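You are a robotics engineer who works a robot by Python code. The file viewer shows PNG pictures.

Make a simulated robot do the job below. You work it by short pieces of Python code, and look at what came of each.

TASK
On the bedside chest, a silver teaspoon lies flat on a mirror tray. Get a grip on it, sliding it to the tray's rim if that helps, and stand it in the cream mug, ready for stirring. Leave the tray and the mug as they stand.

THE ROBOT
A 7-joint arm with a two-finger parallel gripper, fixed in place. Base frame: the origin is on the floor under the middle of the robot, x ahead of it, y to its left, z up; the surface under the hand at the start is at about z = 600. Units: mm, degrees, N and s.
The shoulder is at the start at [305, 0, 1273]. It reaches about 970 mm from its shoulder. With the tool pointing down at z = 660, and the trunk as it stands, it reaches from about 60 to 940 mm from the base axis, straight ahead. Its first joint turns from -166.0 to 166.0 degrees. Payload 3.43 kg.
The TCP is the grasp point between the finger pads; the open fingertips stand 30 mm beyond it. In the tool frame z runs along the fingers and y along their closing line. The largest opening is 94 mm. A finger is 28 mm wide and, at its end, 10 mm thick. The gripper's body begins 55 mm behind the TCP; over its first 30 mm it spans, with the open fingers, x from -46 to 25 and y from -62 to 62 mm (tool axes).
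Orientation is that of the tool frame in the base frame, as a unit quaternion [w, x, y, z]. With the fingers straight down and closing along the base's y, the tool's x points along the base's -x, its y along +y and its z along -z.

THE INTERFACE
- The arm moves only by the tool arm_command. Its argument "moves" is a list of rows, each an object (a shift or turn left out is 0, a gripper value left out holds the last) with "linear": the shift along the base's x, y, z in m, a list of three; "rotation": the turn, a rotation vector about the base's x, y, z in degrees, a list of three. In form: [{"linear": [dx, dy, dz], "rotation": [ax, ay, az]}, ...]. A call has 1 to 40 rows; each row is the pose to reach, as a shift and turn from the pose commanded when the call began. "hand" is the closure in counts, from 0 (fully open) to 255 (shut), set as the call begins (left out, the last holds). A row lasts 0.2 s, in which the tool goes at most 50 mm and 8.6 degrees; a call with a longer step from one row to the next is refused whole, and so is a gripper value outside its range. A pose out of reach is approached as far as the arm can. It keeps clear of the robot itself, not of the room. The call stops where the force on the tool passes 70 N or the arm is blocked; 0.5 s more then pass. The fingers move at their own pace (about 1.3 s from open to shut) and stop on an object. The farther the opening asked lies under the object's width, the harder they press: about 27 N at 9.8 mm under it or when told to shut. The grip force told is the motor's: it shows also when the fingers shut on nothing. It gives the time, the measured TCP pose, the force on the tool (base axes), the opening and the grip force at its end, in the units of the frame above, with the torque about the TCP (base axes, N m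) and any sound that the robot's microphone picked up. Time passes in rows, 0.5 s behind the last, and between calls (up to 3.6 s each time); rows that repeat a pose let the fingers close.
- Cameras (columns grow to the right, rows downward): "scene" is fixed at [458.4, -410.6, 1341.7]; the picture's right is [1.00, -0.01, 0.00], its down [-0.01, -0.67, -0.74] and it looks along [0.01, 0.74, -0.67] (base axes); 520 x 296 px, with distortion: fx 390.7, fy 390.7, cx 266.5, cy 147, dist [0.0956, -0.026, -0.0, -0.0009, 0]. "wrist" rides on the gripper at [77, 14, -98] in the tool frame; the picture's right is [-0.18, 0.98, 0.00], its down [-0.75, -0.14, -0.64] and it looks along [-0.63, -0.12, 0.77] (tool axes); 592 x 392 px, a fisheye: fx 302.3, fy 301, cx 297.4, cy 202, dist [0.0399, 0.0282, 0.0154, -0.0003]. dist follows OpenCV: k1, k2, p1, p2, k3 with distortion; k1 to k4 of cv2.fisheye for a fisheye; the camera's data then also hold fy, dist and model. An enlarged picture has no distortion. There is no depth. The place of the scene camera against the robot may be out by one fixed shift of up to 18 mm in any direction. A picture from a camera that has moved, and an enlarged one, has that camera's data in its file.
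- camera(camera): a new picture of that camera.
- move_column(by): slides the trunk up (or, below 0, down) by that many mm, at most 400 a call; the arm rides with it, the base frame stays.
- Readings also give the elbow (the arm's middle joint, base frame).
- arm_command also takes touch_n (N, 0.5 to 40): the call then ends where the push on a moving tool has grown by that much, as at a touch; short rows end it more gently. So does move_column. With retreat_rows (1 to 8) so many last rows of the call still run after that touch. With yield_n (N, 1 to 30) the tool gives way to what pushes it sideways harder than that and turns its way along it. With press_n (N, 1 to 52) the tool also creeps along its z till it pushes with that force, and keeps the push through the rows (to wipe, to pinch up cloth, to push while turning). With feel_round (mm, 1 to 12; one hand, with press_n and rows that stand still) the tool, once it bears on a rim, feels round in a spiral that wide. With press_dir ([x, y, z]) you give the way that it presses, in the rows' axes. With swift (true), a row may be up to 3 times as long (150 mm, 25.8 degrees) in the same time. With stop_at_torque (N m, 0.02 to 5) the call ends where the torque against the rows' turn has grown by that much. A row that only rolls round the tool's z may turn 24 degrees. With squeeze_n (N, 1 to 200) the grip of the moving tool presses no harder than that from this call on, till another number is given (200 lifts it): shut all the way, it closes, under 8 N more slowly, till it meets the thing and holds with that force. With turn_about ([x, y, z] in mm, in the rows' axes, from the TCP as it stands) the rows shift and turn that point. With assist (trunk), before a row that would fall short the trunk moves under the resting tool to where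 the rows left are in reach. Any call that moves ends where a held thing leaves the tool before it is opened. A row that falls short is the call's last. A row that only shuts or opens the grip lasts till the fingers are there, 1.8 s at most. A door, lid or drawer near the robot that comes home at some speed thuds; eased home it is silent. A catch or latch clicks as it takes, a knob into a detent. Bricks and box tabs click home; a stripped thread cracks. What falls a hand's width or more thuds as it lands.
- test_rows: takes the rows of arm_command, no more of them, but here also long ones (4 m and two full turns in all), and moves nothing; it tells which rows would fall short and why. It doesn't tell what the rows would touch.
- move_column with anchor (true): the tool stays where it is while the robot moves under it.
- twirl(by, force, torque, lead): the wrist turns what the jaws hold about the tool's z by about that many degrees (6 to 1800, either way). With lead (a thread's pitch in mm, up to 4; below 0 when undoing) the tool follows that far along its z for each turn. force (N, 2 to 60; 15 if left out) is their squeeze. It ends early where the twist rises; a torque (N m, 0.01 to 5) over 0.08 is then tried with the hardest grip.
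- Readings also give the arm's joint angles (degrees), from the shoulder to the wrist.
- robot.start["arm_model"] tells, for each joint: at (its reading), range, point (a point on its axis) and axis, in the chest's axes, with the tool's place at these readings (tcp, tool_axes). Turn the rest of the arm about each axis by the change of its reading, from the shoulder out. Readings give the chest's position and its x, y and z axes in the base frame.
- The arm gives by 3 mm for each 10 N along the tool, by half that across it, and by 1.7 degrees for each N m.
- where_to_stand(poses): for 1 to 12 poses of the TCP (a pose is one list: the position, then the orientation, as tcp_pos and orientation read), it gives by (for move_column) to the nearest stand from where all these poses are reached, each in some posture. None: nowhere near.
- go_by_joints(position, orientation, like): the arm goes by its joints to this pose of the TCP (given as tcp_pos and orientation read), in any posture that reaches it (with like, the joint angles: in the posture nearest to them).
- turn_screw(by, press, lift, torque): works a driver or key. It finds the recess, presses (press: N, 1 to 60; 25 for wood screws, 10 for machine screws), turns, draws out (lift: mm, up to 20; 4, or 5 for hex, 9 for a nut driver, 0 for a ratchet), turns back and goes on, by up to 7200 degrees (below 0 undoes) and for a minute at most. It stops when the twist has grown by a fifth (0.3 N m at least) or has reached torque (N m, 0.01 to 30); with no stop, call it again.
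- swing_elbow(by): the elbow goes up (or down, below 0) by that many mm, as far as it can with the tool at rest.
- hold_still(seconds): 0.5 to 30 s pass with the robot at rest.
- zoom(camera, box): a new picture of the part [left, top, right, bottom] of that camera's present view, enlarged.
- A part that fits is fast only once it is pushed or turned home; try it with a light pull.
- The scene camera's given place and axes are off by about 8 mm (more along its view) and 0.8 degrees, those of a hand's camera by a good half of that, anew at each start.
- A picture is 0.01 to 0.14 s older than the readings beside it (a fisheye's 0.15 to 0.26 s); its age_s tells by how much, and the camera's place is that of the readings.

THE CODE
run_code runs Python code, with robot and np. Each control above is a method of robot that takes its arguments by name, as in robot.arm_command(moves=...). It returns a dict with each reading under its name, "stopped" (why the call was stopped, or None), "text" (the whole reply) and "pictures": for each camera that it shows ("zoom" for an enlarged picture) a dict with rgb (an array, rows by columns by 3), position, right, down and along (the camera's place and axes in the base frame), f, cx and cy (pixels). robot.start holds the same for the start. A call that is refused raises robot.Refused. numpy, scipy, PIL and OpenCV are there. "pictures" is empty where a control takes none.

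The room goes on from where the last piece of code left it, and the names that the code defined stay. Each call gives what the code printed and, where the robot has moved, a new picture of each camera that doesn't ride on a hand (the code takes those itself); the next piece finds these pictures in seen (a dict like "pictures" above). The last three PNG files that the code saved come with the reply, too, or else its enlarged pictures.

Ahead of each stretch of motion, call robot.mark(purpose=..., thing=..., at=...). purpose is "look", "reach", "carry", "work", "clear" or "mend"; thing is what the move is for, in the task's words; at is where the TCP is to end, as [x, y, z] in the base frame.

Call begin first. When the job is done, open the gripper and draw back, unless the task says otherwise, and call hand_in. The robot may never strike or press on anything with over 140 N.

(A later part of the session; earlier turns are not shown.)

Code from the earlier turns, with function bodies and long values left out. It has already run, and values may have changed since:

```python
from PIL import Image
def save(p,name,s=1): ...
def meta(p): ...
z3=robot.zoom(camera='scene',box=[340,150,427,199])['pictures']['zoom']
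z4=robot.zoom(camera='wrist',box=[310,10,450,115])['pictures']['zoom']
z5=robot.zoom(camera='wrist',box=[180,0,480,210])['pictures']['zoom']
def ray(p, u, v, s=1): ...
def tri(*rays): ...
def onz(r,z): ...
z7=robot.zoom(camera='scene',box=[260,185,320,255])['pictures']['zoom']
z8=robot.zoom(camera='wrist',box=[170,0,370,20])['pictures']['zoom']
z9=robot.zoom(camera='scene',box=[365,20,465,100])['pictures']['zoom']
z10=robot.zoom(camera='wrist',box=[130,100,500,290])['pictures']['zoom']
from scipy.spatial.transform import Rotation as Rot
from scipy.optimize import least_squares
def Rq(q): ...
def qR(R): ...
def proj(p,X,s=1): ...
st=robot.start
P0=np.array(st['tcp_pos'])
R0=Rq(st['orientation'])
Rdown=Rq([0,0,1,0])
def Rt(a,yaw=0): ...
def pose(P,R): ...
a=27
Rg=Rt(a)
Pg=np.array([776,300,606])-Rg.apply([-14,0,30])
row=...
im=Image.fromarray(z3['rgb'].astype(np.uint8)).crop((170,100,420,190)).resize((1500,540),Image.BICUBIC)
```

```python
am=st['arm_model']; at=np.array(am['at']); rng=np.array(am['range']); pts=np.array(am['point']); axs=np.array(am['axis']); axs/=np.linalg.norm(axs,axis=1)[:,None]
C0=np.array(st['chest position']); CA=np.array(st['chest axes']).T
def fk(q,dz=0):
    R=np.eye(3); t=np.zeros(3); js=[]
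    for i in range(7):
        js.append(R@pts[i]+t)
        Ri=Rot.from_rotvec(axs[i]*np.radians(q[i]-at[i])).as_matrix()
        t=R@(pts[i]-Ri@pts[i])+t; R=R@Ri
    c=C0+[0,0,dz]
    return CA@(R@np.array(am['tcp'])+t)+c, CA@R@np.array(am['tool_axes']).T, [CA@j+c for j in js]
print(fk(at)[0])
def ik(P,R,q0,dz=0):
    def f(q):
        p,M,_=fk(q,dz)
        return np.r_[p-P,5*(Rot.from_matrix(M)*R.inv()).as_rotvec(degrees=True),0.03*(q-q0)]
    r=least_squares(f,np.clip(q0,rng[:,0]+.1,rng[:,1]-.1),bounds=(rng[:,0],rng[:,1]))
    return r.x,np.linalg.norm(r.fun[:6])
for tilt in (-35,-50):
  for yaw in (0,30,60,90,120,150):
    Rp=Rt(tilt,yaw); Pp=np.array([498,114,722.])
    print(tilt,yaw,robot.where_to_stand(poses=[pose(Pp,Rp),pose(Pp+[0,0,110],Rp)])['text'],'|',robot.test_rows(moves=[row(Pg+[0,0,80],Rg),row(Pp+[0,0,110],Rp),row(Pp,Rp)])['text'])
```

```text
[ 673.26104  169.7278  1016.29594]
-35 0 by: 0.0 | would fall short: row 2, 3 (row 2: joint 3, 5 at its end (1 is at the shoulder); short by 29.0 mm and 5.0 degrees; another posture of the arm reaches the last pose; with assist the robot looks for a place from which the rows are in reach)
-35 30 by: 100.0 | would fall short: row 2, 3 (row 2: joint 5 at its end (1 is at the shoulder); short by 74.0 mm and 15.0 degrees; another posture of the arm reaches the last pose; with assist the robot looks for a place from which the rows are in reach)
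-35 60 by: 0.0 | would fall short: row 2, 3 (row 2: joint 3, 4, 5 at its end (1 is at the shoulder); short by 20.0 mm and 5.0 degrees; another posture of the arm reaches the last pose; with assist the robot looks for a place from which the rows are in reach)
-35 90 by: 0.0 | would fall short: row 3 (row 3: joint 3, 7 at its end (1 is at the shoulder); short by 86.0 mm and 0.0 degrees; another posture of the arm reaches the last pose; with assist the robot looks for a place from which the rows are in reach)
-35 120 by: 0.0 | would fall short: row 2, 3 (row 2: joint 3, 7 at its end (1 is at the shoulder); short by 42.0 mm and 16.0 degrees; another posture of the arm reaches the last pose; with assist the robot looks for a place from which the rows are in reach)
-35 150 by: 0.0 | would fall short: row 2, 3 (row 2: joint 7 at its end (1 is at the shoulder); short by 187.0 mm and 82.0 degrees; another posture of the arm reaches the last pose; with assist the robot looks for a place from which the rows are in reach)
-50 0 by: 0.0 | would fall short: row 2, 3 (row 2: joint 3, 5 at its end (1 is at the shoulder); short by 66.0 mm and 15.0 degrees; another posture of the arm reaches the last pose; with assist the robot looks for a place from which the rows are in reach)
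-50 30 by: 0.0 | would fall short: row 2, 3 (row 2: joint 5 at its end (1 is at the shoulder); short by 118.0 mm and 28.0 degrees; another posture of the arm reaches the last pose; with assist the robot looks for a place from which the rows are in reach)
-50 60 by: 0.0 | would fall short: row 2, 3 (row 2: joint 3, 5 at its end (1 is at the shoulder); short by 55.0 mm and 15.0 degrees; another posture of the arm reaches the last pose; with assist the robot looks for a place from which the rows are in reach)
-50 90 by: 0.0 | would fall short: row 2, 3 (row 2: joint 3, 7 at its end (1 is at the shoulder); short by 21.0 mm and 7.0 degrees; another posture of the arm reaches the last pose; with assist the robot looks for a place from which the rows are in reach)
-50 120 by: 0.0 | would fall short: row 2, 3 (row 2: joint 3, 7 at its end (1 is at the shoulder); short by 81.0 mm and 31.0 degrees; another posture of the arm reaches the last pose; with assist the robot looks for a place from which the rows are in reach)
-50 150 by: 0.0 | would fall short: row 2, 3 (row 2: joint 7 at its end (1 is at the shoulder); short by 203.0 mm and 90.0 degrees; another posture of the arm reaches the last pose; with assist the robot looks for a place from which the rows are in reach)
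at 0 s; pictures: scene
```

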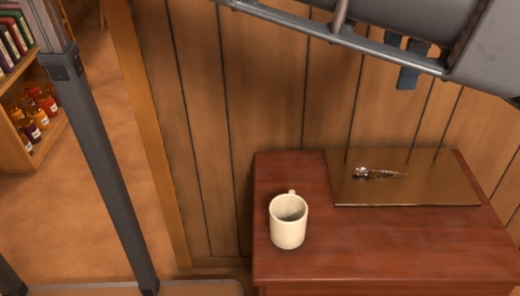

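```python
import time
np.set_printoptions(suppress=True,linewidth=200,precision=1)
def fkJ(q,dz=0):
    R=np.eye(3); t=np.zeros(3); js=[]; ws=[]
    for i in range(7):
        js.append(R@pts[i]+t); ws.append(R@axs[i])
        k=axs[i]; th=np.radians(q[i]-at[i]); K=np.array([[0,-k[2],k[1]],[k[2],0,-k[0]],[-k[1],k[0],0]])
        Ri=np.eye(3)+np.sin(th)*K+(1-np.cos(th))*K@K
        t=R@(pts[i]-Ri@pts[i])+t; R=R@Ri
    c=C0+[0,0,dz]
    p=CA@(R@np.array(am['tcp'])+t)+c; js=np.array(js)@CA.T+c; ws=np.array(ws)@CA.T
    J=np.vstack([np.cross(ws,p-js).T,300*ws.T])
    return p,CA@R@np.array(am['tool_axes']).T,js,J
def track(q,P,R,dz=0,it=30):
    q=np.array(q,float)
    for _ in range(it):
        p,M,js,J=fkJ(q,dz)
        e=np.r_[P-p,300*(R*Rot.from_matrix(M).inv()).as_rotvec()]
        n=np.linalg.norm(e)
        if n<0.2: break
        if n>60: e=e*60/n
        free=np.ones(7)
        for k in range(3):
            Jf=J*free; dq=np.degrees(Jf.T@np.linalg.solve(Jf@Jf.T+100*np.eye(6),e))
            bad=((q+dq<rng[:,0])|(q+dq>rng[:,1]))
            if not bad.any(): break
            free[bad]=0
        q=np.clip(q+dq,rng[:,0],rng[:,1])
    return q,n
def path(q,poses,dz=0,n=12,verbose=True):
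    p,M,_,_=fkJ(q,dz); R=Rot.from_matrix(M); worst=0
    for P2,R2 in poses:
        rv=(R2*R.inv()).as_rotvec()
        for s in np.linspace(0,1,n+1)[1:]:
            q,e=track(q,p+(P2-p)*s,Rot.from_rotvec(rv*s)*R,dz); worst=max(worst,e)
        p,R=np.array(P2,float),R2
        if verbose: print('   ',q,round(e,1),fkJ(q,dz)[2][3])
    return q,worst
rs=np.random.RandomState(0)
def sols(P,R,dz=0,N=40):
    out=[]
    for _ in range(N):
        q,e=track(rs.uniform(rng[:,0],rng[:,1])*0.8,P,R,dz,it=80)
        if e<1: out.append(np.r_[q,fkJ(q,dz)[2][3]])
    out=np.array(out); 
    return out[np.argsort(out[:,2])] if len(out) else out
t=time.time()
print('grasp'); path(at,[(Pg+[0,0,80],Rg),(Pg,Rg)],dz=-120)
print(sols(Pg,Rg,-120))
for yaw in (0,45,90):
    print('place',yaw); print(sols(np.array([498,114,722.]),Rt(-50,yaw),-60))
print(time.time()-t)
```

```text
grasp
    [   4.1   67.7  -94.4   63.5  -84.7   89.8 -120.4] 0.0 [678.   11.7 997. ]
    [  -1.2   62.4  -95.5   50.6  -86.7   84.9 -128.5] 0.1 [658.9  45.5 962.5]
[[  -8.8   78.2 -133.6   50.6  -44.9   67.1 -136.7  684.5   87.2 1043.9]
 [ 131.   -46.  -127.9   50.5  150.6  110.7 -168.1  529.1  210.1  889.8]
 [  -1.1   59.8  -89.8   50.6  -92.3   87.8 -128.5  652.2   44.9  950.3]
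 [ 125.4  -63.7  -81.4   50.6  -74.4  -94.4   -1.2  543.8  269.5  969.1]
 [ 126.3  -67.3  -73.4   50.6  -82.6  -90.3   -2.   552.2  273.5  987. ]
 [  -3.6   50.2  -65.7   50.6   65.5  -98.5   48.9  621.4   55.   906.9]
 [ 128.7  -72.9  -60.6   50.7  -95.9  -83.6   -2.1  568.5  274.1 1015.5]
 [ 134.1  -79.4  -42.7   50.6 -115.1  -74.6    0.5  595.6  261.6 1050.4]
 [ 136.   -81.   -37.4   50.7 -121.   -72.1    1.8  603.9  255.4 1059.1]
 [ 162.9  -84.    24.8   50.5  -17.9   61.3 -147.3  679.3  131.4 1075.2]
 [ 163.7  -83.6   26.6   50.5  -20.2   61.6 -146.3  680.2  127.5 1073.3]
 [ -46.6   44.    44.6   50.6  -22.7 -111.9   14.6  530.9  198.4  882.2]
 [ -50.9   47.9   59.    50.7  -35.6 -109.2    9.3  527.8  220.9  897.6]
 [ -51.6   49.    62.2   50.6  141.4  108.4 -171.7  527.9  225.7  902. ]
 [ -51.8   49.2   62.9   50.6  -39.3 -108.2    8.   527.9  226.8  903. ]
 [ -51.9   49.3   63.3   50.7  -39.6 -108.1    7.8  527.7  227.5  903.4]
 [ -52.8   50.8   67.5   50.6  -43.7 -106.9    6.5  528.1  233.8  909.7]
 [ -53.1   51.4   69.1   50.6  -45.2 -106.4    5.9  528.3  236.1  912.1]
 [ -54.9   61.5   93.6   50.6  -69.3  -96.8   -0.4  539.5  265.8  958.3]
 [ -52.6   70.3  113.5   50.6  -89.7  -86.8   -2.2  560.5  274.8 1002.4]
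 [ -42.9   81.8  145.3   50.6 -124.   -70.9    2.6  608.3  251.7 1063.2]]
place 0
[[  24.7  -60.6  -21.3  132.8   -3.8  -25.8  -19.5    8.   151.7  983.4]
 [  24.6  -60.6  -21.3  132.8   -4.   -25.9  -19.2    7.8  151.   983.2]
 [  26.5  -61.3  -21.2  132.8   -0.5  -25.8  -23.8   10.7  162.2  987. ]
 [   6.6  -54.7  -21.   132.8  -30.4  -31.4   17.     0.9   49.   949.9]
 [  37.3  -64.9  -20.2  132.8   18.5  -27.6  -48.9   35.2  222.  1008.5]
 [  42.4  -66.6  -19.4  132.8   26.1  -29.7  -59.5   51.6  248.7 1018.7]
 [ -29.3  -45.5  -14.5  132.8  -48.5  -52.6   53.8   72.4 -119.6  903.5]
 [ -29.8  -45.4  -14.3  132.8  -48.5  -52.8   54.1   73.9 -121.3  903. ]
 [ -34.5  -44.6  -13.   132.8  130.8   55.7 -122.8   88.7 -137.9  899.2]
 [ -61.9  -41.8   -3.8  132.8  -49.4  -71.5   72.3  189.4 -210.2  886.4]
 [ -70.3  -41.6   -0.8  132.8  131.3   76.2 -103.5  223.8 -224.2  885.4]
 [ 121.1  -78.     4.9  132.8 -135.6   89.8   41.8  501.3  331.5 1090.5]
 [ -91.2  -42.3    6.8  132.8  -45.3  -87.5   87.   314.  -242.7  888.7]
 [ 146.9  -73.9   13.4  132.8 -147.8  107.3   19.7  615.   212.7 1064.2]
 [ 154.   -72.1   15.4  132.8 -152.6  111.2   12.6  634.3  171.5 1053. ]]
place 45
[[  95.1  -61.6  -14.7  134.5 -155.1  106.9   51.2  344.4  333.6  987.7]
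 [  71.1  -56.2  -14.2  134.5   35.7  -95.  -108.4  212.5  299.6  957.2]
 [  57.2  -53.5  -12.8  134.5 -140.4   87.2   81.8  149.3  257.4  942.2]
 [  50.5  -52.3  -11.8  134.5   41.   -83.2  -93.6  123.3  232.7  936.1]
 [  30.5  -49.6   -8.   134.5   43.2  -71.5  -80.4   65.   147.2  921.9]
 [  24.8  -49.    -6.7  134.5   43.3  -68.3  -76.7   53.9  120.8  919.1]
 [ 163.9  -73.2   -3.5  134.5  155.5  107.2  -23.9  665.1  100.7 1059.1]
 [ -17.7  -48.2    3.9  134.5   35.6  -45.4  -44.6   44.3  -86.3  915. ]
 [ -19.   -48.2    4.2  134.6 -145.    44.8  136.6   46.   -92.4  915.3]
 [ -21.5  -48.4    4.8  134.5   33.9  -43.6  -41.    49.7 -104.4  916.1]
 [ -38.3  -49.9    8.7  134.5   23.3  -36.9  -21.9   85.9 -180.3  923.7]
 [-140.9  -70.1    9.8  134.5  136.9   73.   -71.4  592.5 -225.9 1039.4]
 [-140.   -70.     9.9  134.5  136.9   72.3  -72.1  588.8 -229.9 1038.5]
 [ -50.1  -51.5   11.   134.5   12.4  -33.7   -4.9  123.6 -228.7  931.9]
 [ -50.2  -51.5   11.   134.5   12.4  -33.7   -4.8  123.7 -228.9  931.9]
 [ -51.2  -51.7   11.2  134.5   11.3  -33.5   -3.2  127.5 -232.8  932.7]
 [-114.8  -65.    13.7  134.5  139.    54.5  -93.8  459.1 -313.4 1008. ]
 [ -70.1  -55.    13.7  134.5  -10.   -33.3   28.   208.3 -293.4  950.7]
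 [ -75.3  -56.1   14.2  134.5  -15.7  -34.4   36.6  234.4 -305.7  956.6]
 [-105.3  -62.9   14.5  134.5  -37.7  -48.3   76.5  403.7 -327.   995.2]
 [-102.6  -62.3   14.6  134.5  -36.5  -46.7   73.6  388.1 -328.9  991.6]
 [-101.8  -62.1   14.7  134.5  -36.2  -46.2   72.8  383.6 -329.3  990.6]
 [ -84.3  -58.    14.7  134.5  -24.3  -37.3   50.3  282.1 -321.5  967.4]]
place 90
[[  86.6   61.7 -146.7  127.2   67.9  -30.6  -49.4  346.1 -337.6  992.7]
 [ 117.2   45.  -146.5  127.2 -112.4   61.   113.7  204.2 -243.3  905. ]
 [  89.    60.3 -146.3  127.2   68.5  -33.2  -51.3  332.2 -333.7  984.7]
 [  94.6   57.  -145.6  127.2   69.3  -39.2  -55.2  300.7 -321.5  966.3]
 [  97.7   55.3 -145.4  127.2   69.4  -42.3  -57.   284.9 -313.5  957. ]
 [ 102.1   52.8 -145.2  127.2 -110.7   46.9  120.6  263.1 -299.7  943.4]
 [ 129.2  -67.9  -30.6  127.2  138.   114.8  -13.   548.2  266.1 1029.9]
 [ 135.8  -71.4  -28.5  127.2  132.9  109.4  -18.9  583.3  244.7 1051.3]
 [ 141.8  -74.3  -26.2  127.2  -51.2 -103.9  156.2  612.6  220.  1070.1]
 [  33.6  -30.1  -11.9  127.2   43.6 -113.3 -100.   168.5  100.   845. ]
 [  26.8  -29.5   -8.1  127.2 -133.9  110.6   83.   160.2   78.8  843. ]
 [  23.5  -29.3   -6.3  127.2   47.2 -109.3  -95.8  156.7   68.7  842.4]
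 [   8.1  -29.1    2.5  127.2   51.9 -103.   -90.2  144.6   20.7  841.6]
 [   1.   -29.3    6.5  127.2 -126.2   99.9   92.2  141.3   -1.9  842.4]
 [  -6.6  -29.9   10.7  127.2   55.8  -96.5  -85.4  139.2  -26.8  844.3]
 [-133.3  -81.    18.7  127.2  120.7   17.9  -80.6  582.3 -277.3 1112.8]
 [-130.   -79.8   20.3  127.2  126.3   14.8  -87.9  565.7 -290.4 1105.5]
 [-128.6  -79.3   21.   127.2  -50.2  -13.5   87.8  558.2 -295.7 1102.1]
 [ -27.6  -33.1   21.5  127.2   60.7  -85.8  -78.8  143.3 -100.7  855.3]
 [-126.4  -78.5   22.1  127.2  -43.4  -11.6   79.8  546.3 -303.5 1096.6]
 [-126.2  -78.4   22.2  127.2  -42.4  -11.4   78.7  544.9 -304.3 1095.9]
 [ -32.6  -34.2   23.8  127.2 -118.2   82.9  102.9  147.1 -119.7  859.5]
 [ -42.   -36.9   27.6  127.2   63.8  -76.9  -74.   157.6 -157.1  869.8]
 [-106.3  -68.9   30.   127.2   57.9  -16.9  -32.2  425.2 -344.  1036.1]
 [-104.6  -68.    30.5  127.2   60.4  -18.7  -35.6  414.5 -344.6 1030.5]
 [ -62.5  -44.9   33.4  127.2   67.6  -61.3  -66.5  202.9 -241.8  904.2]
 [ -86.1  -57.4   34.3  127.2   69.3  -38.4  -54.8  304.3 -323.1  968.5]]
1.7479095458984375
at 0 s; pictures: none, as the robot has not moved
```

```python
flip=Rot.from_euler('z',180,degrees=True)
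def marg(q): return np.minimum(q-rng[:,0],rng[:,1]-q).min()
for dz in (-90,):
  for fl in (0,1):
    F=flip if fl else Rot.identity()
    pre=[((P0+Pg+[0,0,80])/2,Rt(13)*Rot.from_euler('z',90,degrees=True))] if fl else []
    qg,w=path(at,pre+[(Pg+[0,0,80],Rg*F),(Pg,Rg*F),(Pg+[0,0,80],Rg*F)],dz,verbose=False); print('flip',fl,qg,w)
    for yaw in (-210,-180,-150,-120,-90,-60,-30,0,60,90,120,150,180):
        q=qg.copy(); worst=0; mm=99
        A=Pg+[0,0,80]; B=np.array([498,114,835.])
        for s in np.linspace(0,1,25)[1:]:
            q,e=track(q,A+(B-A)*s,Rt(27+(-47-27)*s,yaw*s)*F,dz); worst=max(worst,e); mm=min(mm,marg(q))
        q1=q.copy()
        for s in np.linspace(0,1,6)[1:]:
            q,e=track(q,B-[0,0,110*s],Rt(-47,yaw)*F,dz); worst=max(worst,e); mm=min(mm,marg(q))
        print(yaw,q1,q,round(worst,1),round(mm,1),fkJ(q,dz)[2][3])
```

```text
flip 0 [   2.5   65.7  -95.    59.4  -85.8   88.  -123.1] 0.18625819674477376
-210 [  72.5   41.  -105.9  131.4  -87.7  106.7  103.9] [  77.9   39.3 -118.9  119.   -98.7  100.2   88.8] 0.1 0.8 [ 388.4 -228.7  859.2]
-180 [  52.1   50.6 -103.8  125.9  -81.1  110.3   88.8] [  54.9   46.5 -114.7  113.9  -93.8  105.4   75.3] 0.0 0.3 [ 495.  -209.8  893.4]
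-150 [  35.5   60.  -106.8  123.9  -79.4  113.3   72.8] [  36.3   54.5 -116.7  112.   -92.6  108.1   61.3] 0.0 0.2 [ 581.6 -160.4  934.7]
-120 [  21.2   68.8 -112.6  125.7  -82.3  114.4   57.1] [  20.4   62.3 -122.3  113.7  -95.4  108.6   48. ] 0.0 0.5 [641.3 -90.6 976.9]
-90 [   8.2   76.6 -120.   131.1  -89.6  113.7   43.1] [   6.4   69.  -130.   118.7 -102.2  107.5   36.8] 0.0 0.4 [ 672.8  -11.7 1015. ]
-60 [  -2.4   81.2 -127.9  139.  -102.   114.6   31.6] [  -4.8   72.9 -138.4  125.8 -114.3  107.9   27.4] 0.0 0.1 [ 677.6   57.1 1036.3]
-30 [ -16.1   87.4 -140.8  146.8 -117.6  110.9   23.9] [ -10.3   73.  -146.7  133.1 -133.4  112.6   14.8] 6.0 0.2 [ 670.5   87.6 1033.6]
0 [ -13.8   84.2 -142.7  145.5 -138.6  114.3   -5. ] [  -0.1   71.5 -142.7  138.6 -153.8  114.3  -22.6] 72.6 0.7 [ 676.9   23.5 1025.7]
60 [  93.8   65.5 -146.3  144.8 -153.4   33.3 -172. ] [  90.9   60.2 -146.3  139.5 -154.3   40.7 -172. ] 60.5 0.0 [ 320.8 -334.1  954.3]
90 [  59.8   92.  -144.8  146.4 -162.    15.  -151.7] [  57.    78.6 -146.4  135.7 -163.7   21.1 -155.2] 43.7 0.3 [ 534.1 -314.6 1071.3]
120 [  38.5  104.5 -145.   144.4 -143.2    4.  -172. ] [  36.7   88.3 -145.   135.4 -145.9   16.  -172. ] 84.0 0.0 [ 640.1 -222.4 1138.5]
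150 [  21.5  112.1 -142.9  146.2 -147.9    2.2 -172. ] [  17.3   96.3 -142.9  140.6 -145.1   19.4 -172. ] 167.4 0.0 [ 697.1  -98.3 1195.7]
180 [   7.3  122.6 -144.5  146.4 -159.5  -10.7 -170.8] [   6.9  107.6 -144.5  139.  -163.5   -2.1 -170.7] 235.4 0.5 [ 698.1  -25.4 1274.1]
flip 1 [  2.7  63.4 -90.8  59.4 -89.9  90.6  57. ] 0.18413054664224554
-210 [ 163.8   30.3 -147.   124.3 -140.3  112.3  165. ] [ 161.7    7.1 -147.    85.2 -156.1  112.3  165. ] 387.4 0.0 [294.6 -26.1 778.9]
-180 [ 143.4   28.3 -146.9  128.5 -148.8  113.7  172. ] [ 137.7   10.9 -146.9   98.4 -162.1  113.7  172. ] 320.1 0.0 [286.5 -45.8 780.9]
-150 [  35.2   68.1 -113.6   86.5  -77.   107.8  170.2] [ -26.2   53.5 -147.    11.4  -21.3  113.7  170.2] 309.7 0.0 [568.5 153.  916.9]
-120 [  41.1   68.1 -113.3  112.7  -99.   110.9  170.7] [  73.1   36.4 -130.6  115.2 -149.8  110.9  170.7] 248.4 1.3 [ 396.5 -200.8  843.3]
-90 [  32.6   72.4 -116.6  126.1 -109.6  112.1  171.3] [  38.7   53.2 -125.8  116.4 -134.5  112.1  171.3] 182.3 0.7 [ 565.2 -169.   922.9]
-60 [  23.4   77.3 -122.9  137.7 -121.5  112.3  169.7] [  24.8   61.3 -133.4  125.  -140.6  112.3  169.7] 127.4 2.3 [ 625.8 -117.3  965.9]
-30 [  14.8   78.2 -132.5  145.5 -140.1  115.   163.6] [  15.3   64.8 -142.3  133.  -155.1  115.   163.6] 81.8 0.0 [649.8 -70.  983.2]
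0 [  -6.2   82.3 -142.7  145.5 -146.5  114.3  165.9] [   2.7   70.6 -142.7  138.7 -156.5  114.3  154.2] 71.0 0.7 [ 674.9    5.9 1019.2]
60 [  88.3   68.7 -146.7  144.8 -161.2   31.1   19. ] [  85.5   62.4 -146.7  139.8 -161.2   39.8   17.9] 60.6 0.3 [ 353.  -339.5  967.1]
90 [  62.3   90.2 -143.4  146.4 -151.6   16.3   17. ] [  74.7   70.8 -146.9  133.6 -129.3   24.1  -22.6] 12.1 0.1 [ 422.8 -351.4 1019.5]
120 [  51.5   95.8 -138.3  139.4  -70.2   20.1  -71.2] [  49.7   82.7 -146.3  126.1  -74.4   19.2  -77.6] 0.1 0.7 [ 577.1 -287.9 1099.6]
150 [  50.6   83.8 -124.3  131.4  -67.6   56.   -86.9] [  48.5   74.2 -133.6  119.   -74.1   53.5  -94.1] 0.0 12.1 [ 577.5 -266.7 1046.8]
180 [  38.9   81.1 -119.9  125.9  -66.8   75.4 -101.1] [  36.7   72.2 -128.9  113.9  -75.    72.2 -107.9] 0.0 17.1 [ 624.3 -200.9 1036.3]
at 0 s; pictures: none, as the robot has not moved
```

```python
for yaw in (-75,-90,-110,-130):
  for tilt in (-42,-50):
    A=Pg+[0,0,80]; B=np.array([498,124,835.])
    rows=[row(A,Rg)]+[row(A+(B-A)*s,Rt(27+(tilt-27)*s,yaw*s)) for s in np.linspace(0,1,9)[1:]]+[row(B-[0,0,110],Rt(tilt,yaw))]
    print(yaw,tilt,robot.test_rows(moves=rows)['text'])
for dz in (-60,-80,-100): path(at,[(Pg,Rg)],dz)
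```

```text
-75 -42 every row is in reach
-75 -50 every row is in reach
-90 -42 every row is in reach
-90 -50 every row is in reach
-110 -42 every row is in reach
-110 -50 every row is in reach
-130 -42 every row is in reach
-130 -50 every row is in reach
    [  -9.4   58.3  -93.7   33.6  -86.2   81.4 -138.3] 0.0 [635.   93.8 998.7]
    [  -5.9   59.6  -94.6   40.6  -86.7   82.6 -134.3] 0.0 [644.7  73.6 986.1]
    [  -3.2   60.9  -95.2   46.1  -86.9   83.8 -131.1] 0.1 [652.4  57.9 973.9]
at 0 s; pictures: scene
```

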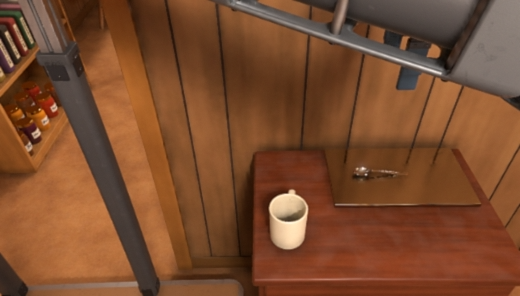

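```python
cur=st
def PR(r=None):
    r=r or cur
    return np.array(r['tcp_pos'],float),Rq(r['orientation'])
def mkrows(poses):
    P,R=PR()
    return [{'linear':[float(x) for x in (np.array(p)-P)/1000],'rotation':[float(x) for x in (r*R.inv()).as_rotvec(degrees=True)]} for p,r in poses]
def ease(n): 
    s=np.linspace(0,1,n+1)[1:]; return s*s*(3-2*s)
def line(P2,R2,n):
    P,R=PR(); rv=(R2*R.inv()).as_rotvec()
    return [(P+(np.array(P2)-P)*s,Rot.from_rotvec(rv*s)*R) for s in ease(n)]
Ppre=Pg+[0,0,55]
robot.mark(purpose='reach',thing='silver teaspoon',at=[float(x) for x in Pg])
cur=robot.move_column(by=-90); print(cur['text'])
r1=cur
a1=robot.zoom(camera='wrist',box=[180,0,480,210])['pictures']['zoom']; save(a1,'a1.png',2)
a2=robot.zoom(camera='wrist',box=[100,0,400,10])['pictures']['zoom']; save(a2,'a2.png',2)
a3=robot.zoom(camera='wrist',box=[325,25,455,135])['pictures']['zoom']; save(a3,'a3.png',2)
A=Pg+[0,0,80]; B=np.array([498,124,835.])
for yaw in (-75,-90,-110):
  for tilt in (-42,-50):
    print(yaw,tilt,robot.test_rows(moves=mkrows([(Ppre,Rg),(Pg-[0,0,6],Rg),(A,Rg)]+[(A+(B-A)*s,Rt(27+(tilt-27)*s,yaw*s)) for s in np.linspace(0,1,9)[1:]]+[(B-[0,0,110],Rt(tilt,yaw))]))['text'])
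```

```text
t: 1.7
tcp_pos: [675.0, 170.2, 925.7]
orientation: [-0.001, 0.0, 1.0, 0.002]
force: [-0.3, 0.1, -1.0]
torque: [-0.01, -0.04, 0.01]
width: 93.9
gripper_force: 0.0
joint angles: [33.8, 82.3, -93.8, 127.4, -98.4, 91.6, -86.2]
elbow: [655.6, -188.1, 1128.4]
trunk travel left (down, up): [-298.0, 192.0]
chest position: [306.5, -0.4, 1182.3]
chest axes: [[1.0, 0.0, -0.0016], [0.0, 1.0, -0.0001], [0.0016, 0.0001, 1.0]]
-75 -42 every row is in reach
-75 -50 every row is in reach
-90 -42 every row is in reach
-90 -50 every row is in reach
-110 -42 every row is in reach
-110 -50 every row is in reach
at 2 s; pictures: scene, a1.png, a2.png, a3.png
```

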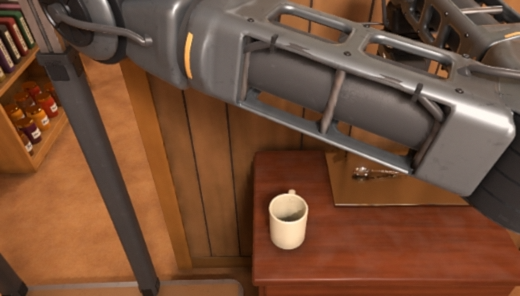

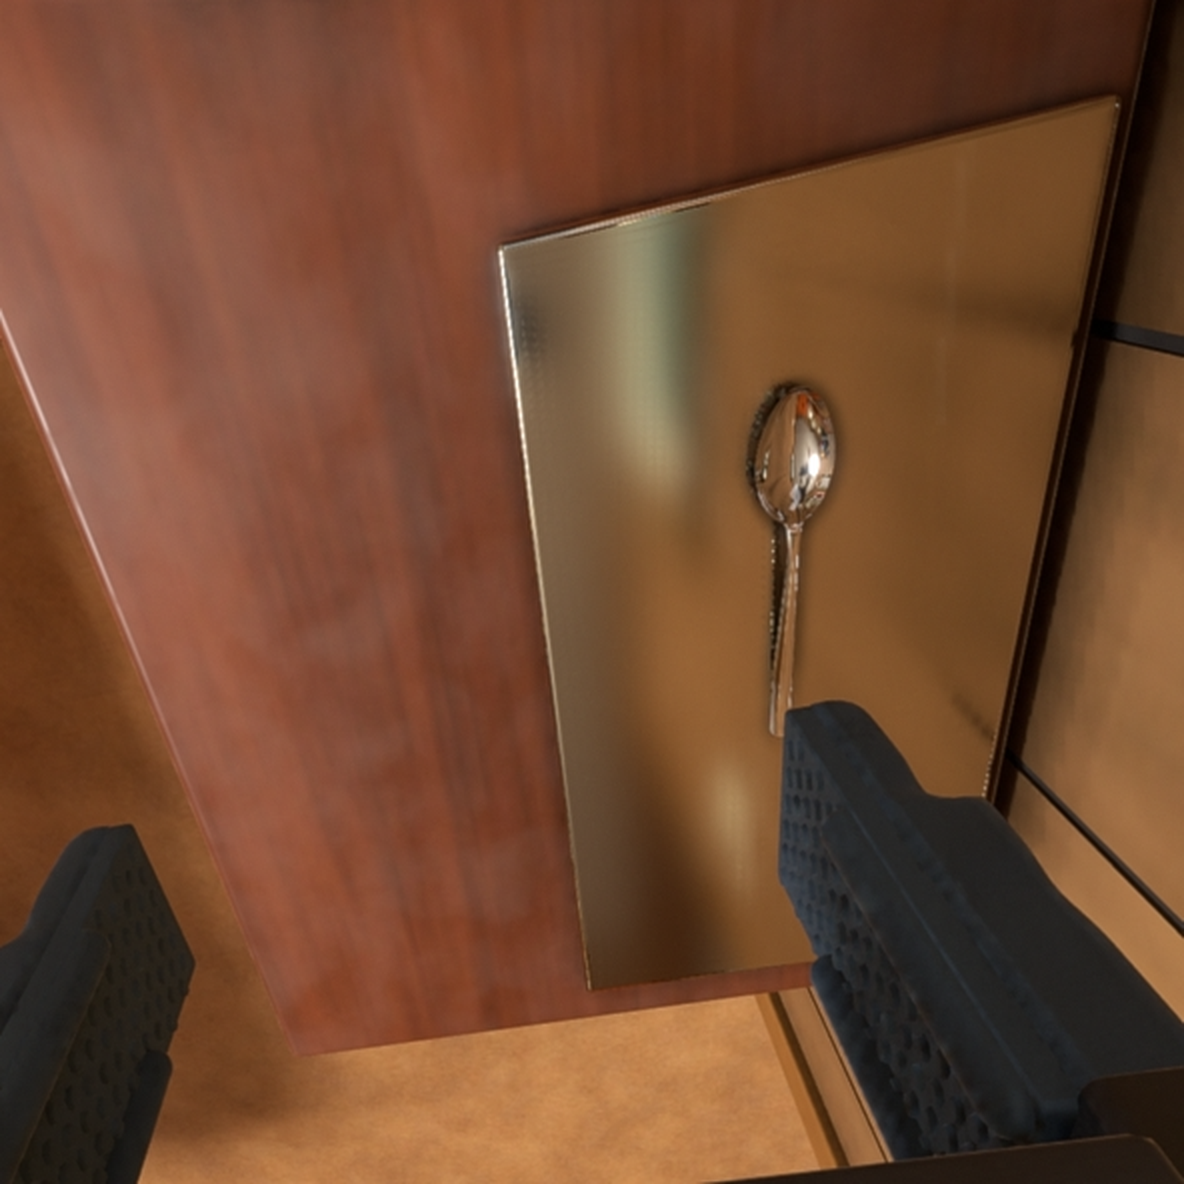

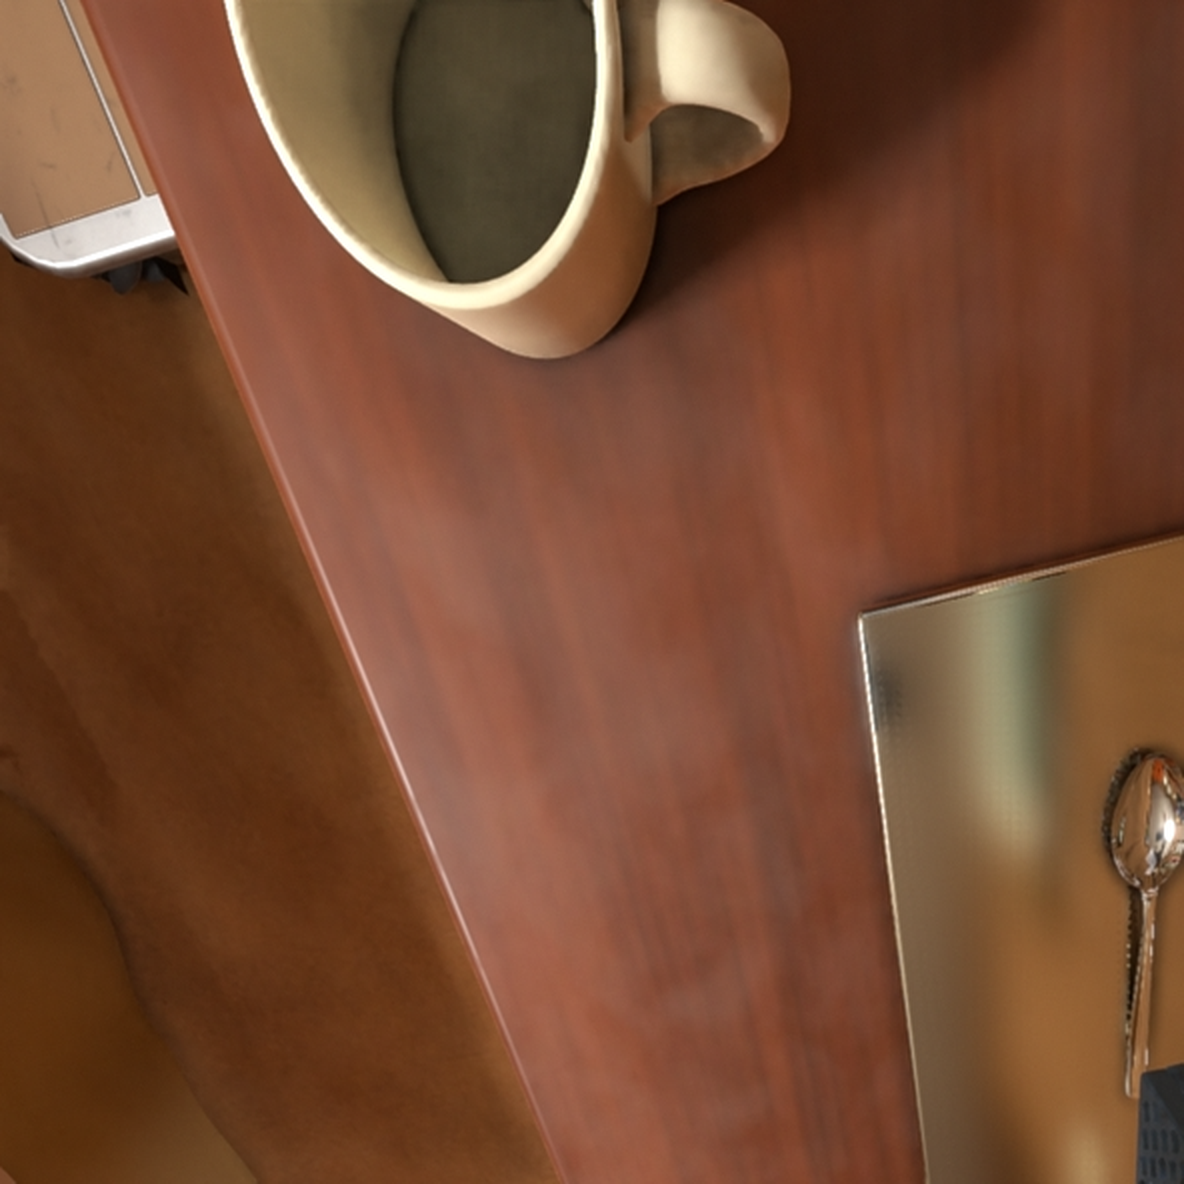

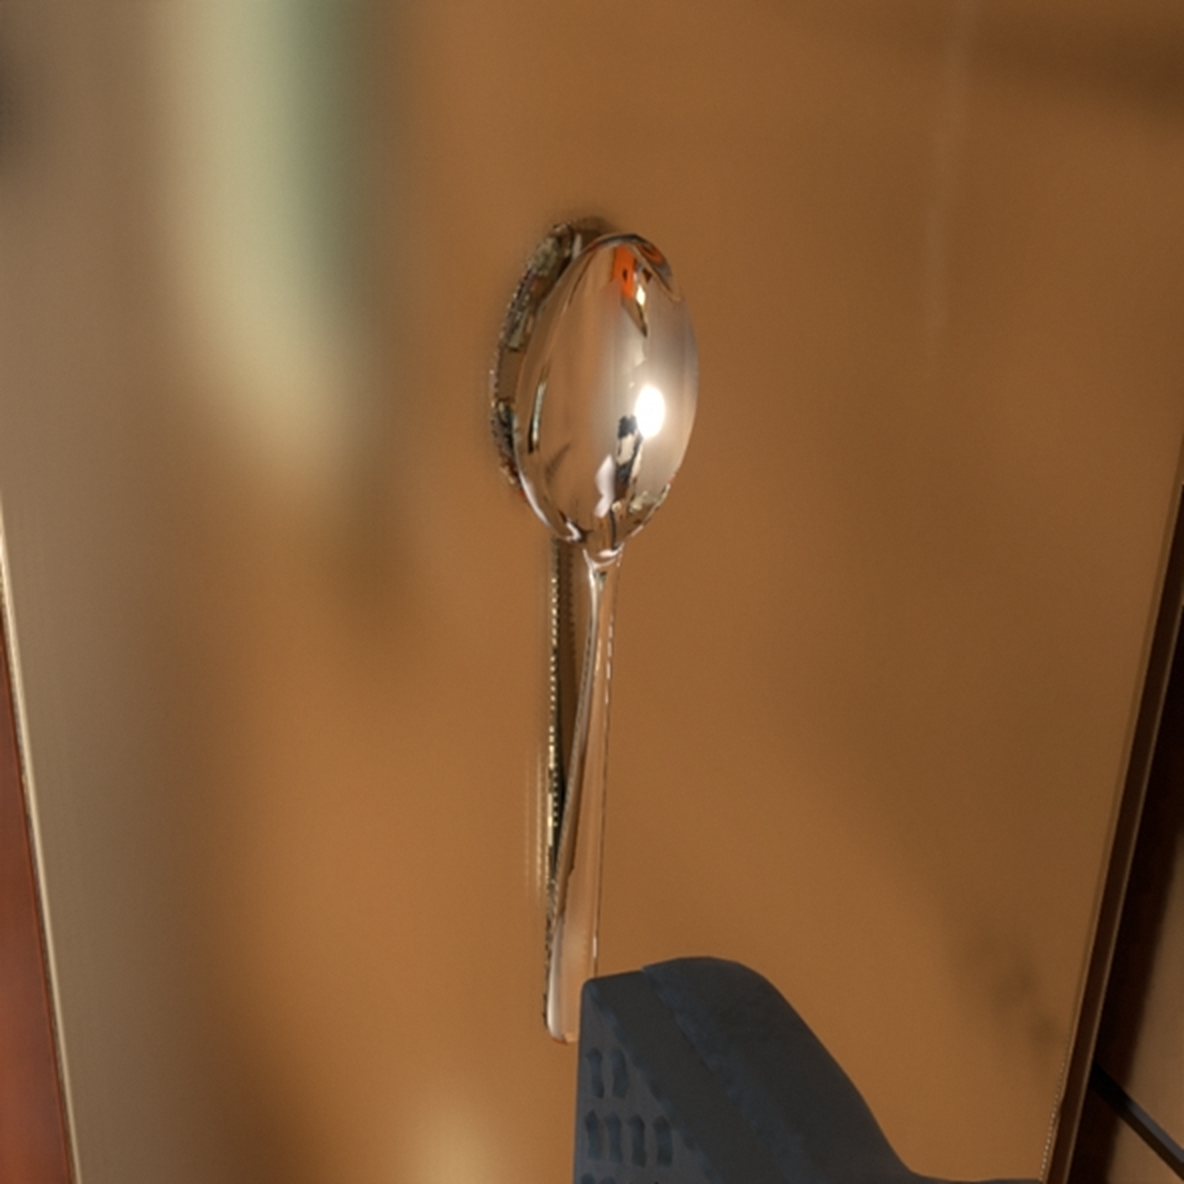

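```python
print(tri(ray(z5,492,234,2),ray(a1,500,248,2),), tri(ray(z5,573,897,2),ray(a1,589,991,2)), tri(ray(z5,996,110,2),ray(a1,1119,96,2)), tri(ray(z5,310,963,2),ray(a1,297,1056,2)))
P,R=PR(); rv=(Rg*R.inv()).as_rotvec()
ps=[]
for s in ease(12):
    h=1-(1-s)**1.4
    p=P+(Ppre-P)*np.array([h,h,s]); ps.append((p,Rot.from_rotvec(rv*h)*R))
cur=robot.arm_command(moves=mkrows(ps),hand=160); print(cur['text'])
r2=cur
b0=robot.camera(camera='wrist')['pictures']['wrist']; save(b0,'b0.png',2)
b1=robot.zoom(camera='wrist',box=[210,40,410,240])['pictures']['zoom']; save(b1,'b1.png',2); print(meta(b1))
b2=robot.zoom(camera='scene',box=[320,110,490,220])['pictures']['zoom']; save(b2,'b2.png',2)
```

```text
(array([610.8, 197.2, 711.8]), [0.2, 0.2]) (array([948.6, 200.8, 613.5]), [0.4, 0.4]) (array([613. , 393.3, 621.8]), [0.3, 0.3]) (array([989.1,  15.4, 587.9]), [1.4, 1.4])
t: 5.1
tcp_pos: [774.8, 300.5, 695.6]
orientation: [-0.231, -0.003, 0.973, -0.001]
force: [-1.1, 0.2, 0.1]
torque: [-0.01, 0.0, 0.0]
width: 34.5
gripper_force: 0.1
joint angles: [2.0, 64.3, -95.9, 57.6, -86.6, 86.3, -124.6]
elbow: [666.8, 24.2, 1004.0]
joints allow a turn about the tool's z of: [300.0, -40.0]
trunk travel left (down, up): [-298.0, 192.0]
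chest position: [307.3, 0.6, 1181.8]
chest axes: [[1.0, 0.0, -0.0017], [0.0, 1.0, -0.0005], [0.0017, 0.0005, 1.0]]
{'position': array([750.7, 313.7, 817.8]), 'right': array([ 0.2,  1. , -0.1]), 'down': array([ 1. , -0.1,  0.2]), 'along': array([ 0.2, -0.1, -1. ]), 'f': 792.0, 'cx': 256.0, 'cy': 486.0, 'age_s': 0.233}
at 5 s; pictures: scene, b0.png, b1.png, b2.png
```

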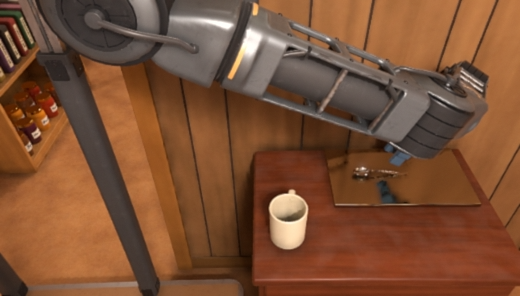

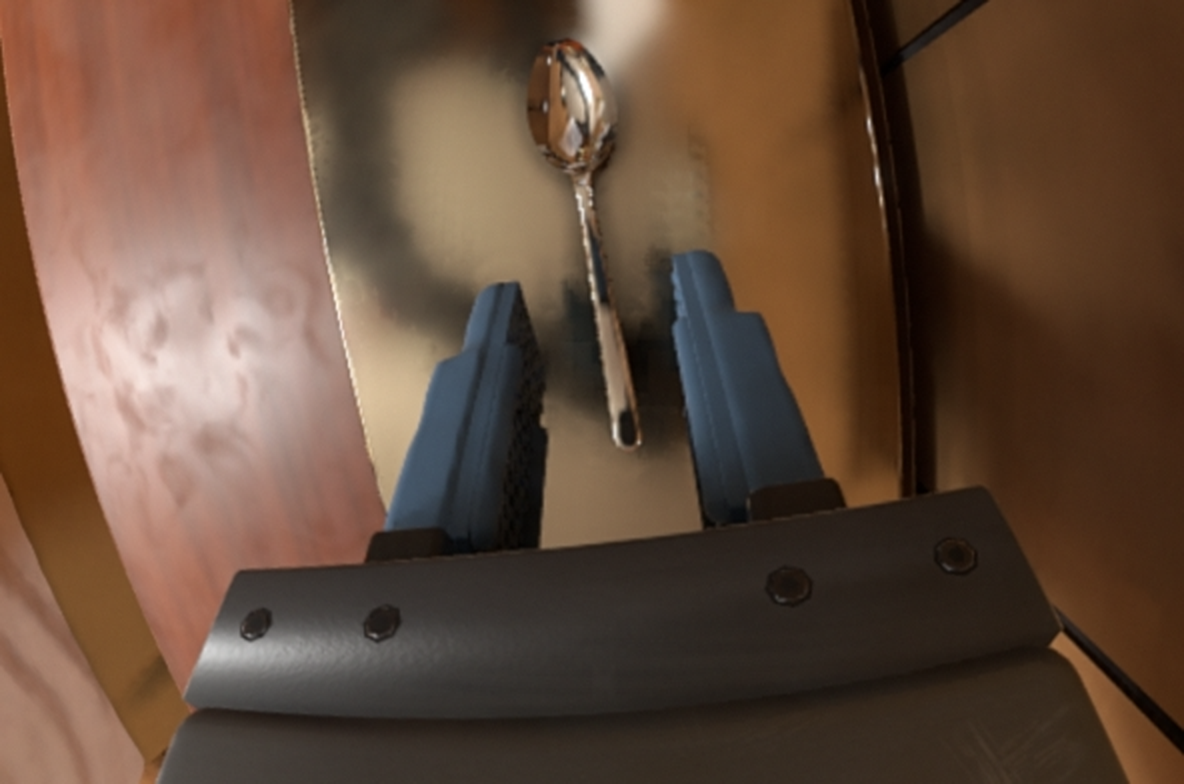

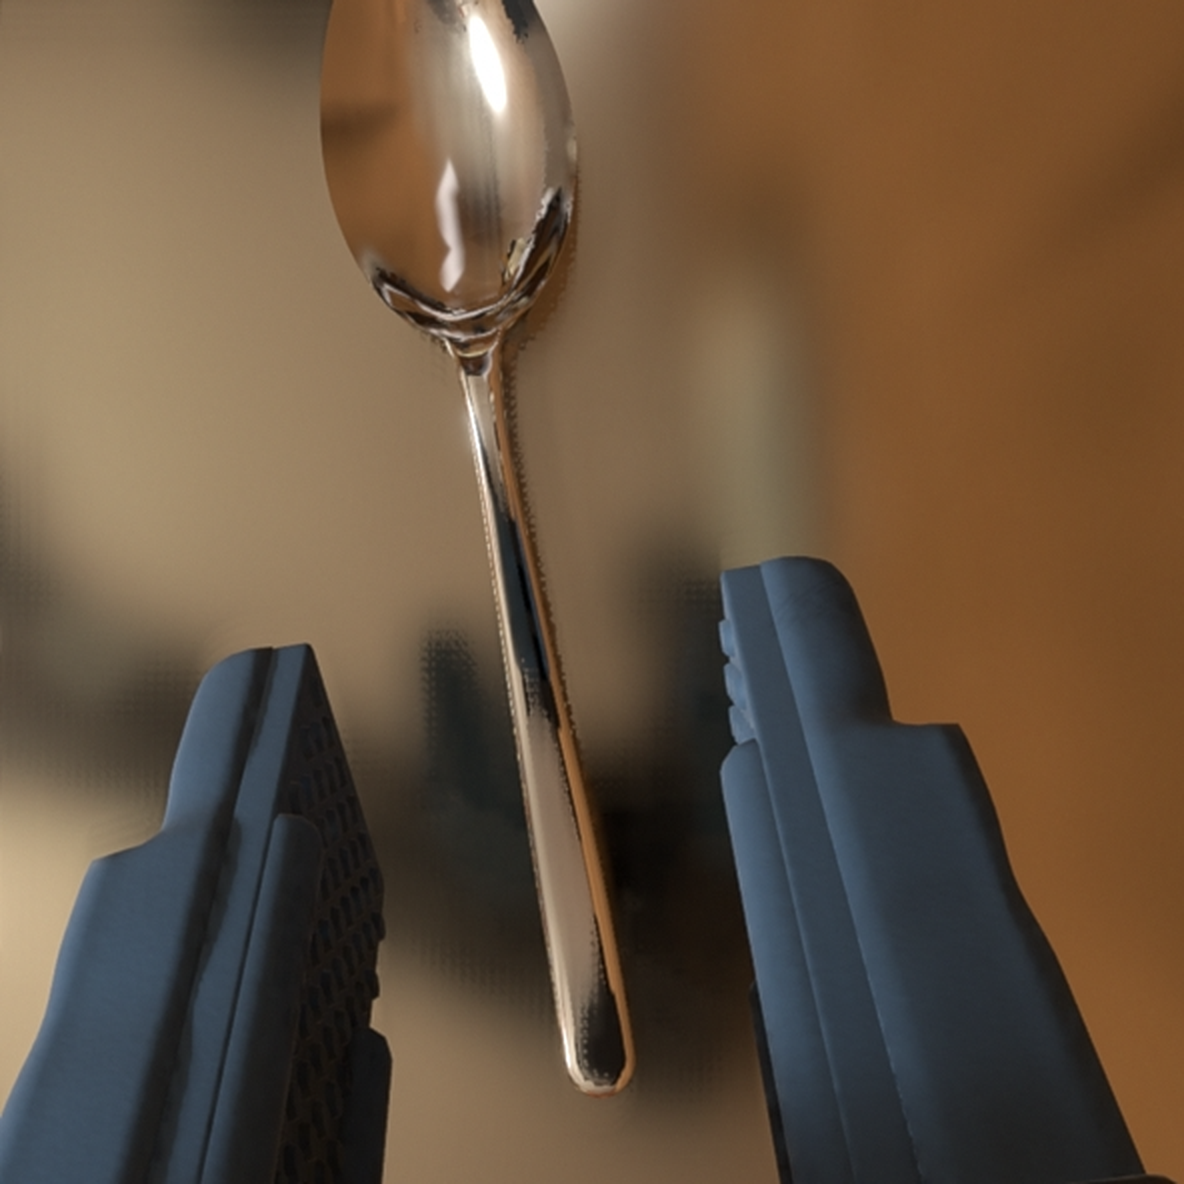

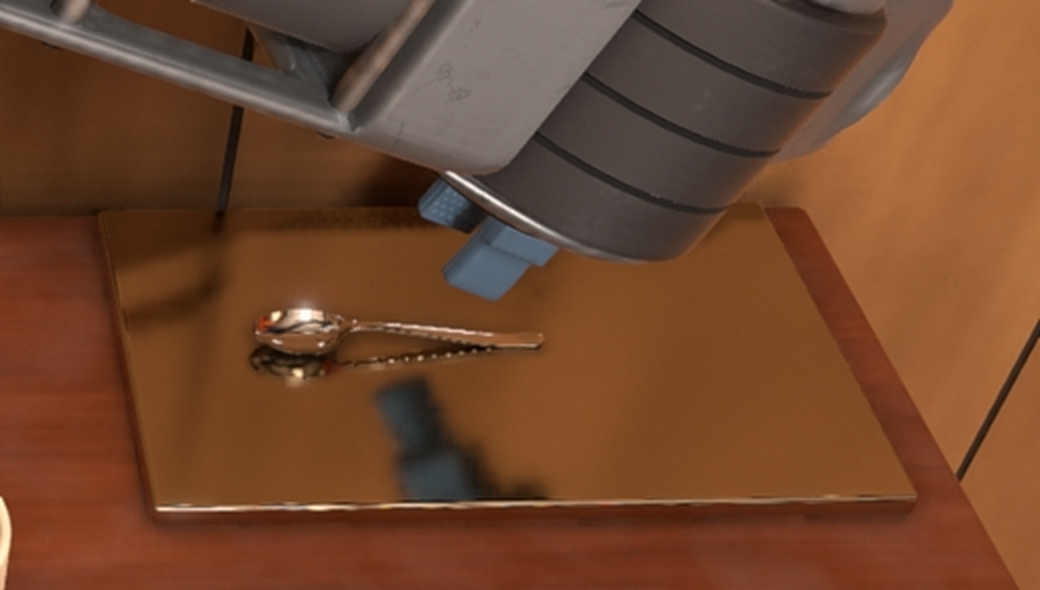

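```python
b3=robot.zoom(camera='wrist',box=[230,5,350,125])['pictures']['zoom']; save(b3,'b3.png',2)
b4=robot.zoom(camera='scene',box=[340,140,427,200])['pictures']['zoom']; save(b4,'b4.png',3)
b5=robot.zoom(camera='wrist',box=[100,0,480,200])['pictures']['zoom']; save(b5,'b5.png',2)
print('end',tri(ray(z4,535,991,2),ray(b1,603,1096,2)))
print('neck',tri(ray(z4,548,592,2),ray(a3,602,565,2),ray(b1,476,357,2)))
P,R=PR()
for uv in [(722,572),(308,644),(383,880)]:
    o,d=ray(b1,*uv,2); o=R.inv().apply(o-P); d=R.inv().apply(d); print(o+d*(30-o[2])/d[2])
```

```text
end (array([814.9, 298.6, 612.6]), [1.4, 1.4])
neck (array([721.4, 298.5, 624.8]), [0.4, 1.1, 1.1])
[11.9 19.8 30. ]
[ 11.9 -17.6  30. ]
[-15.2 -17.2  30. ]
at 5 s; pictures: b3.png, b4.png, b5.png
```

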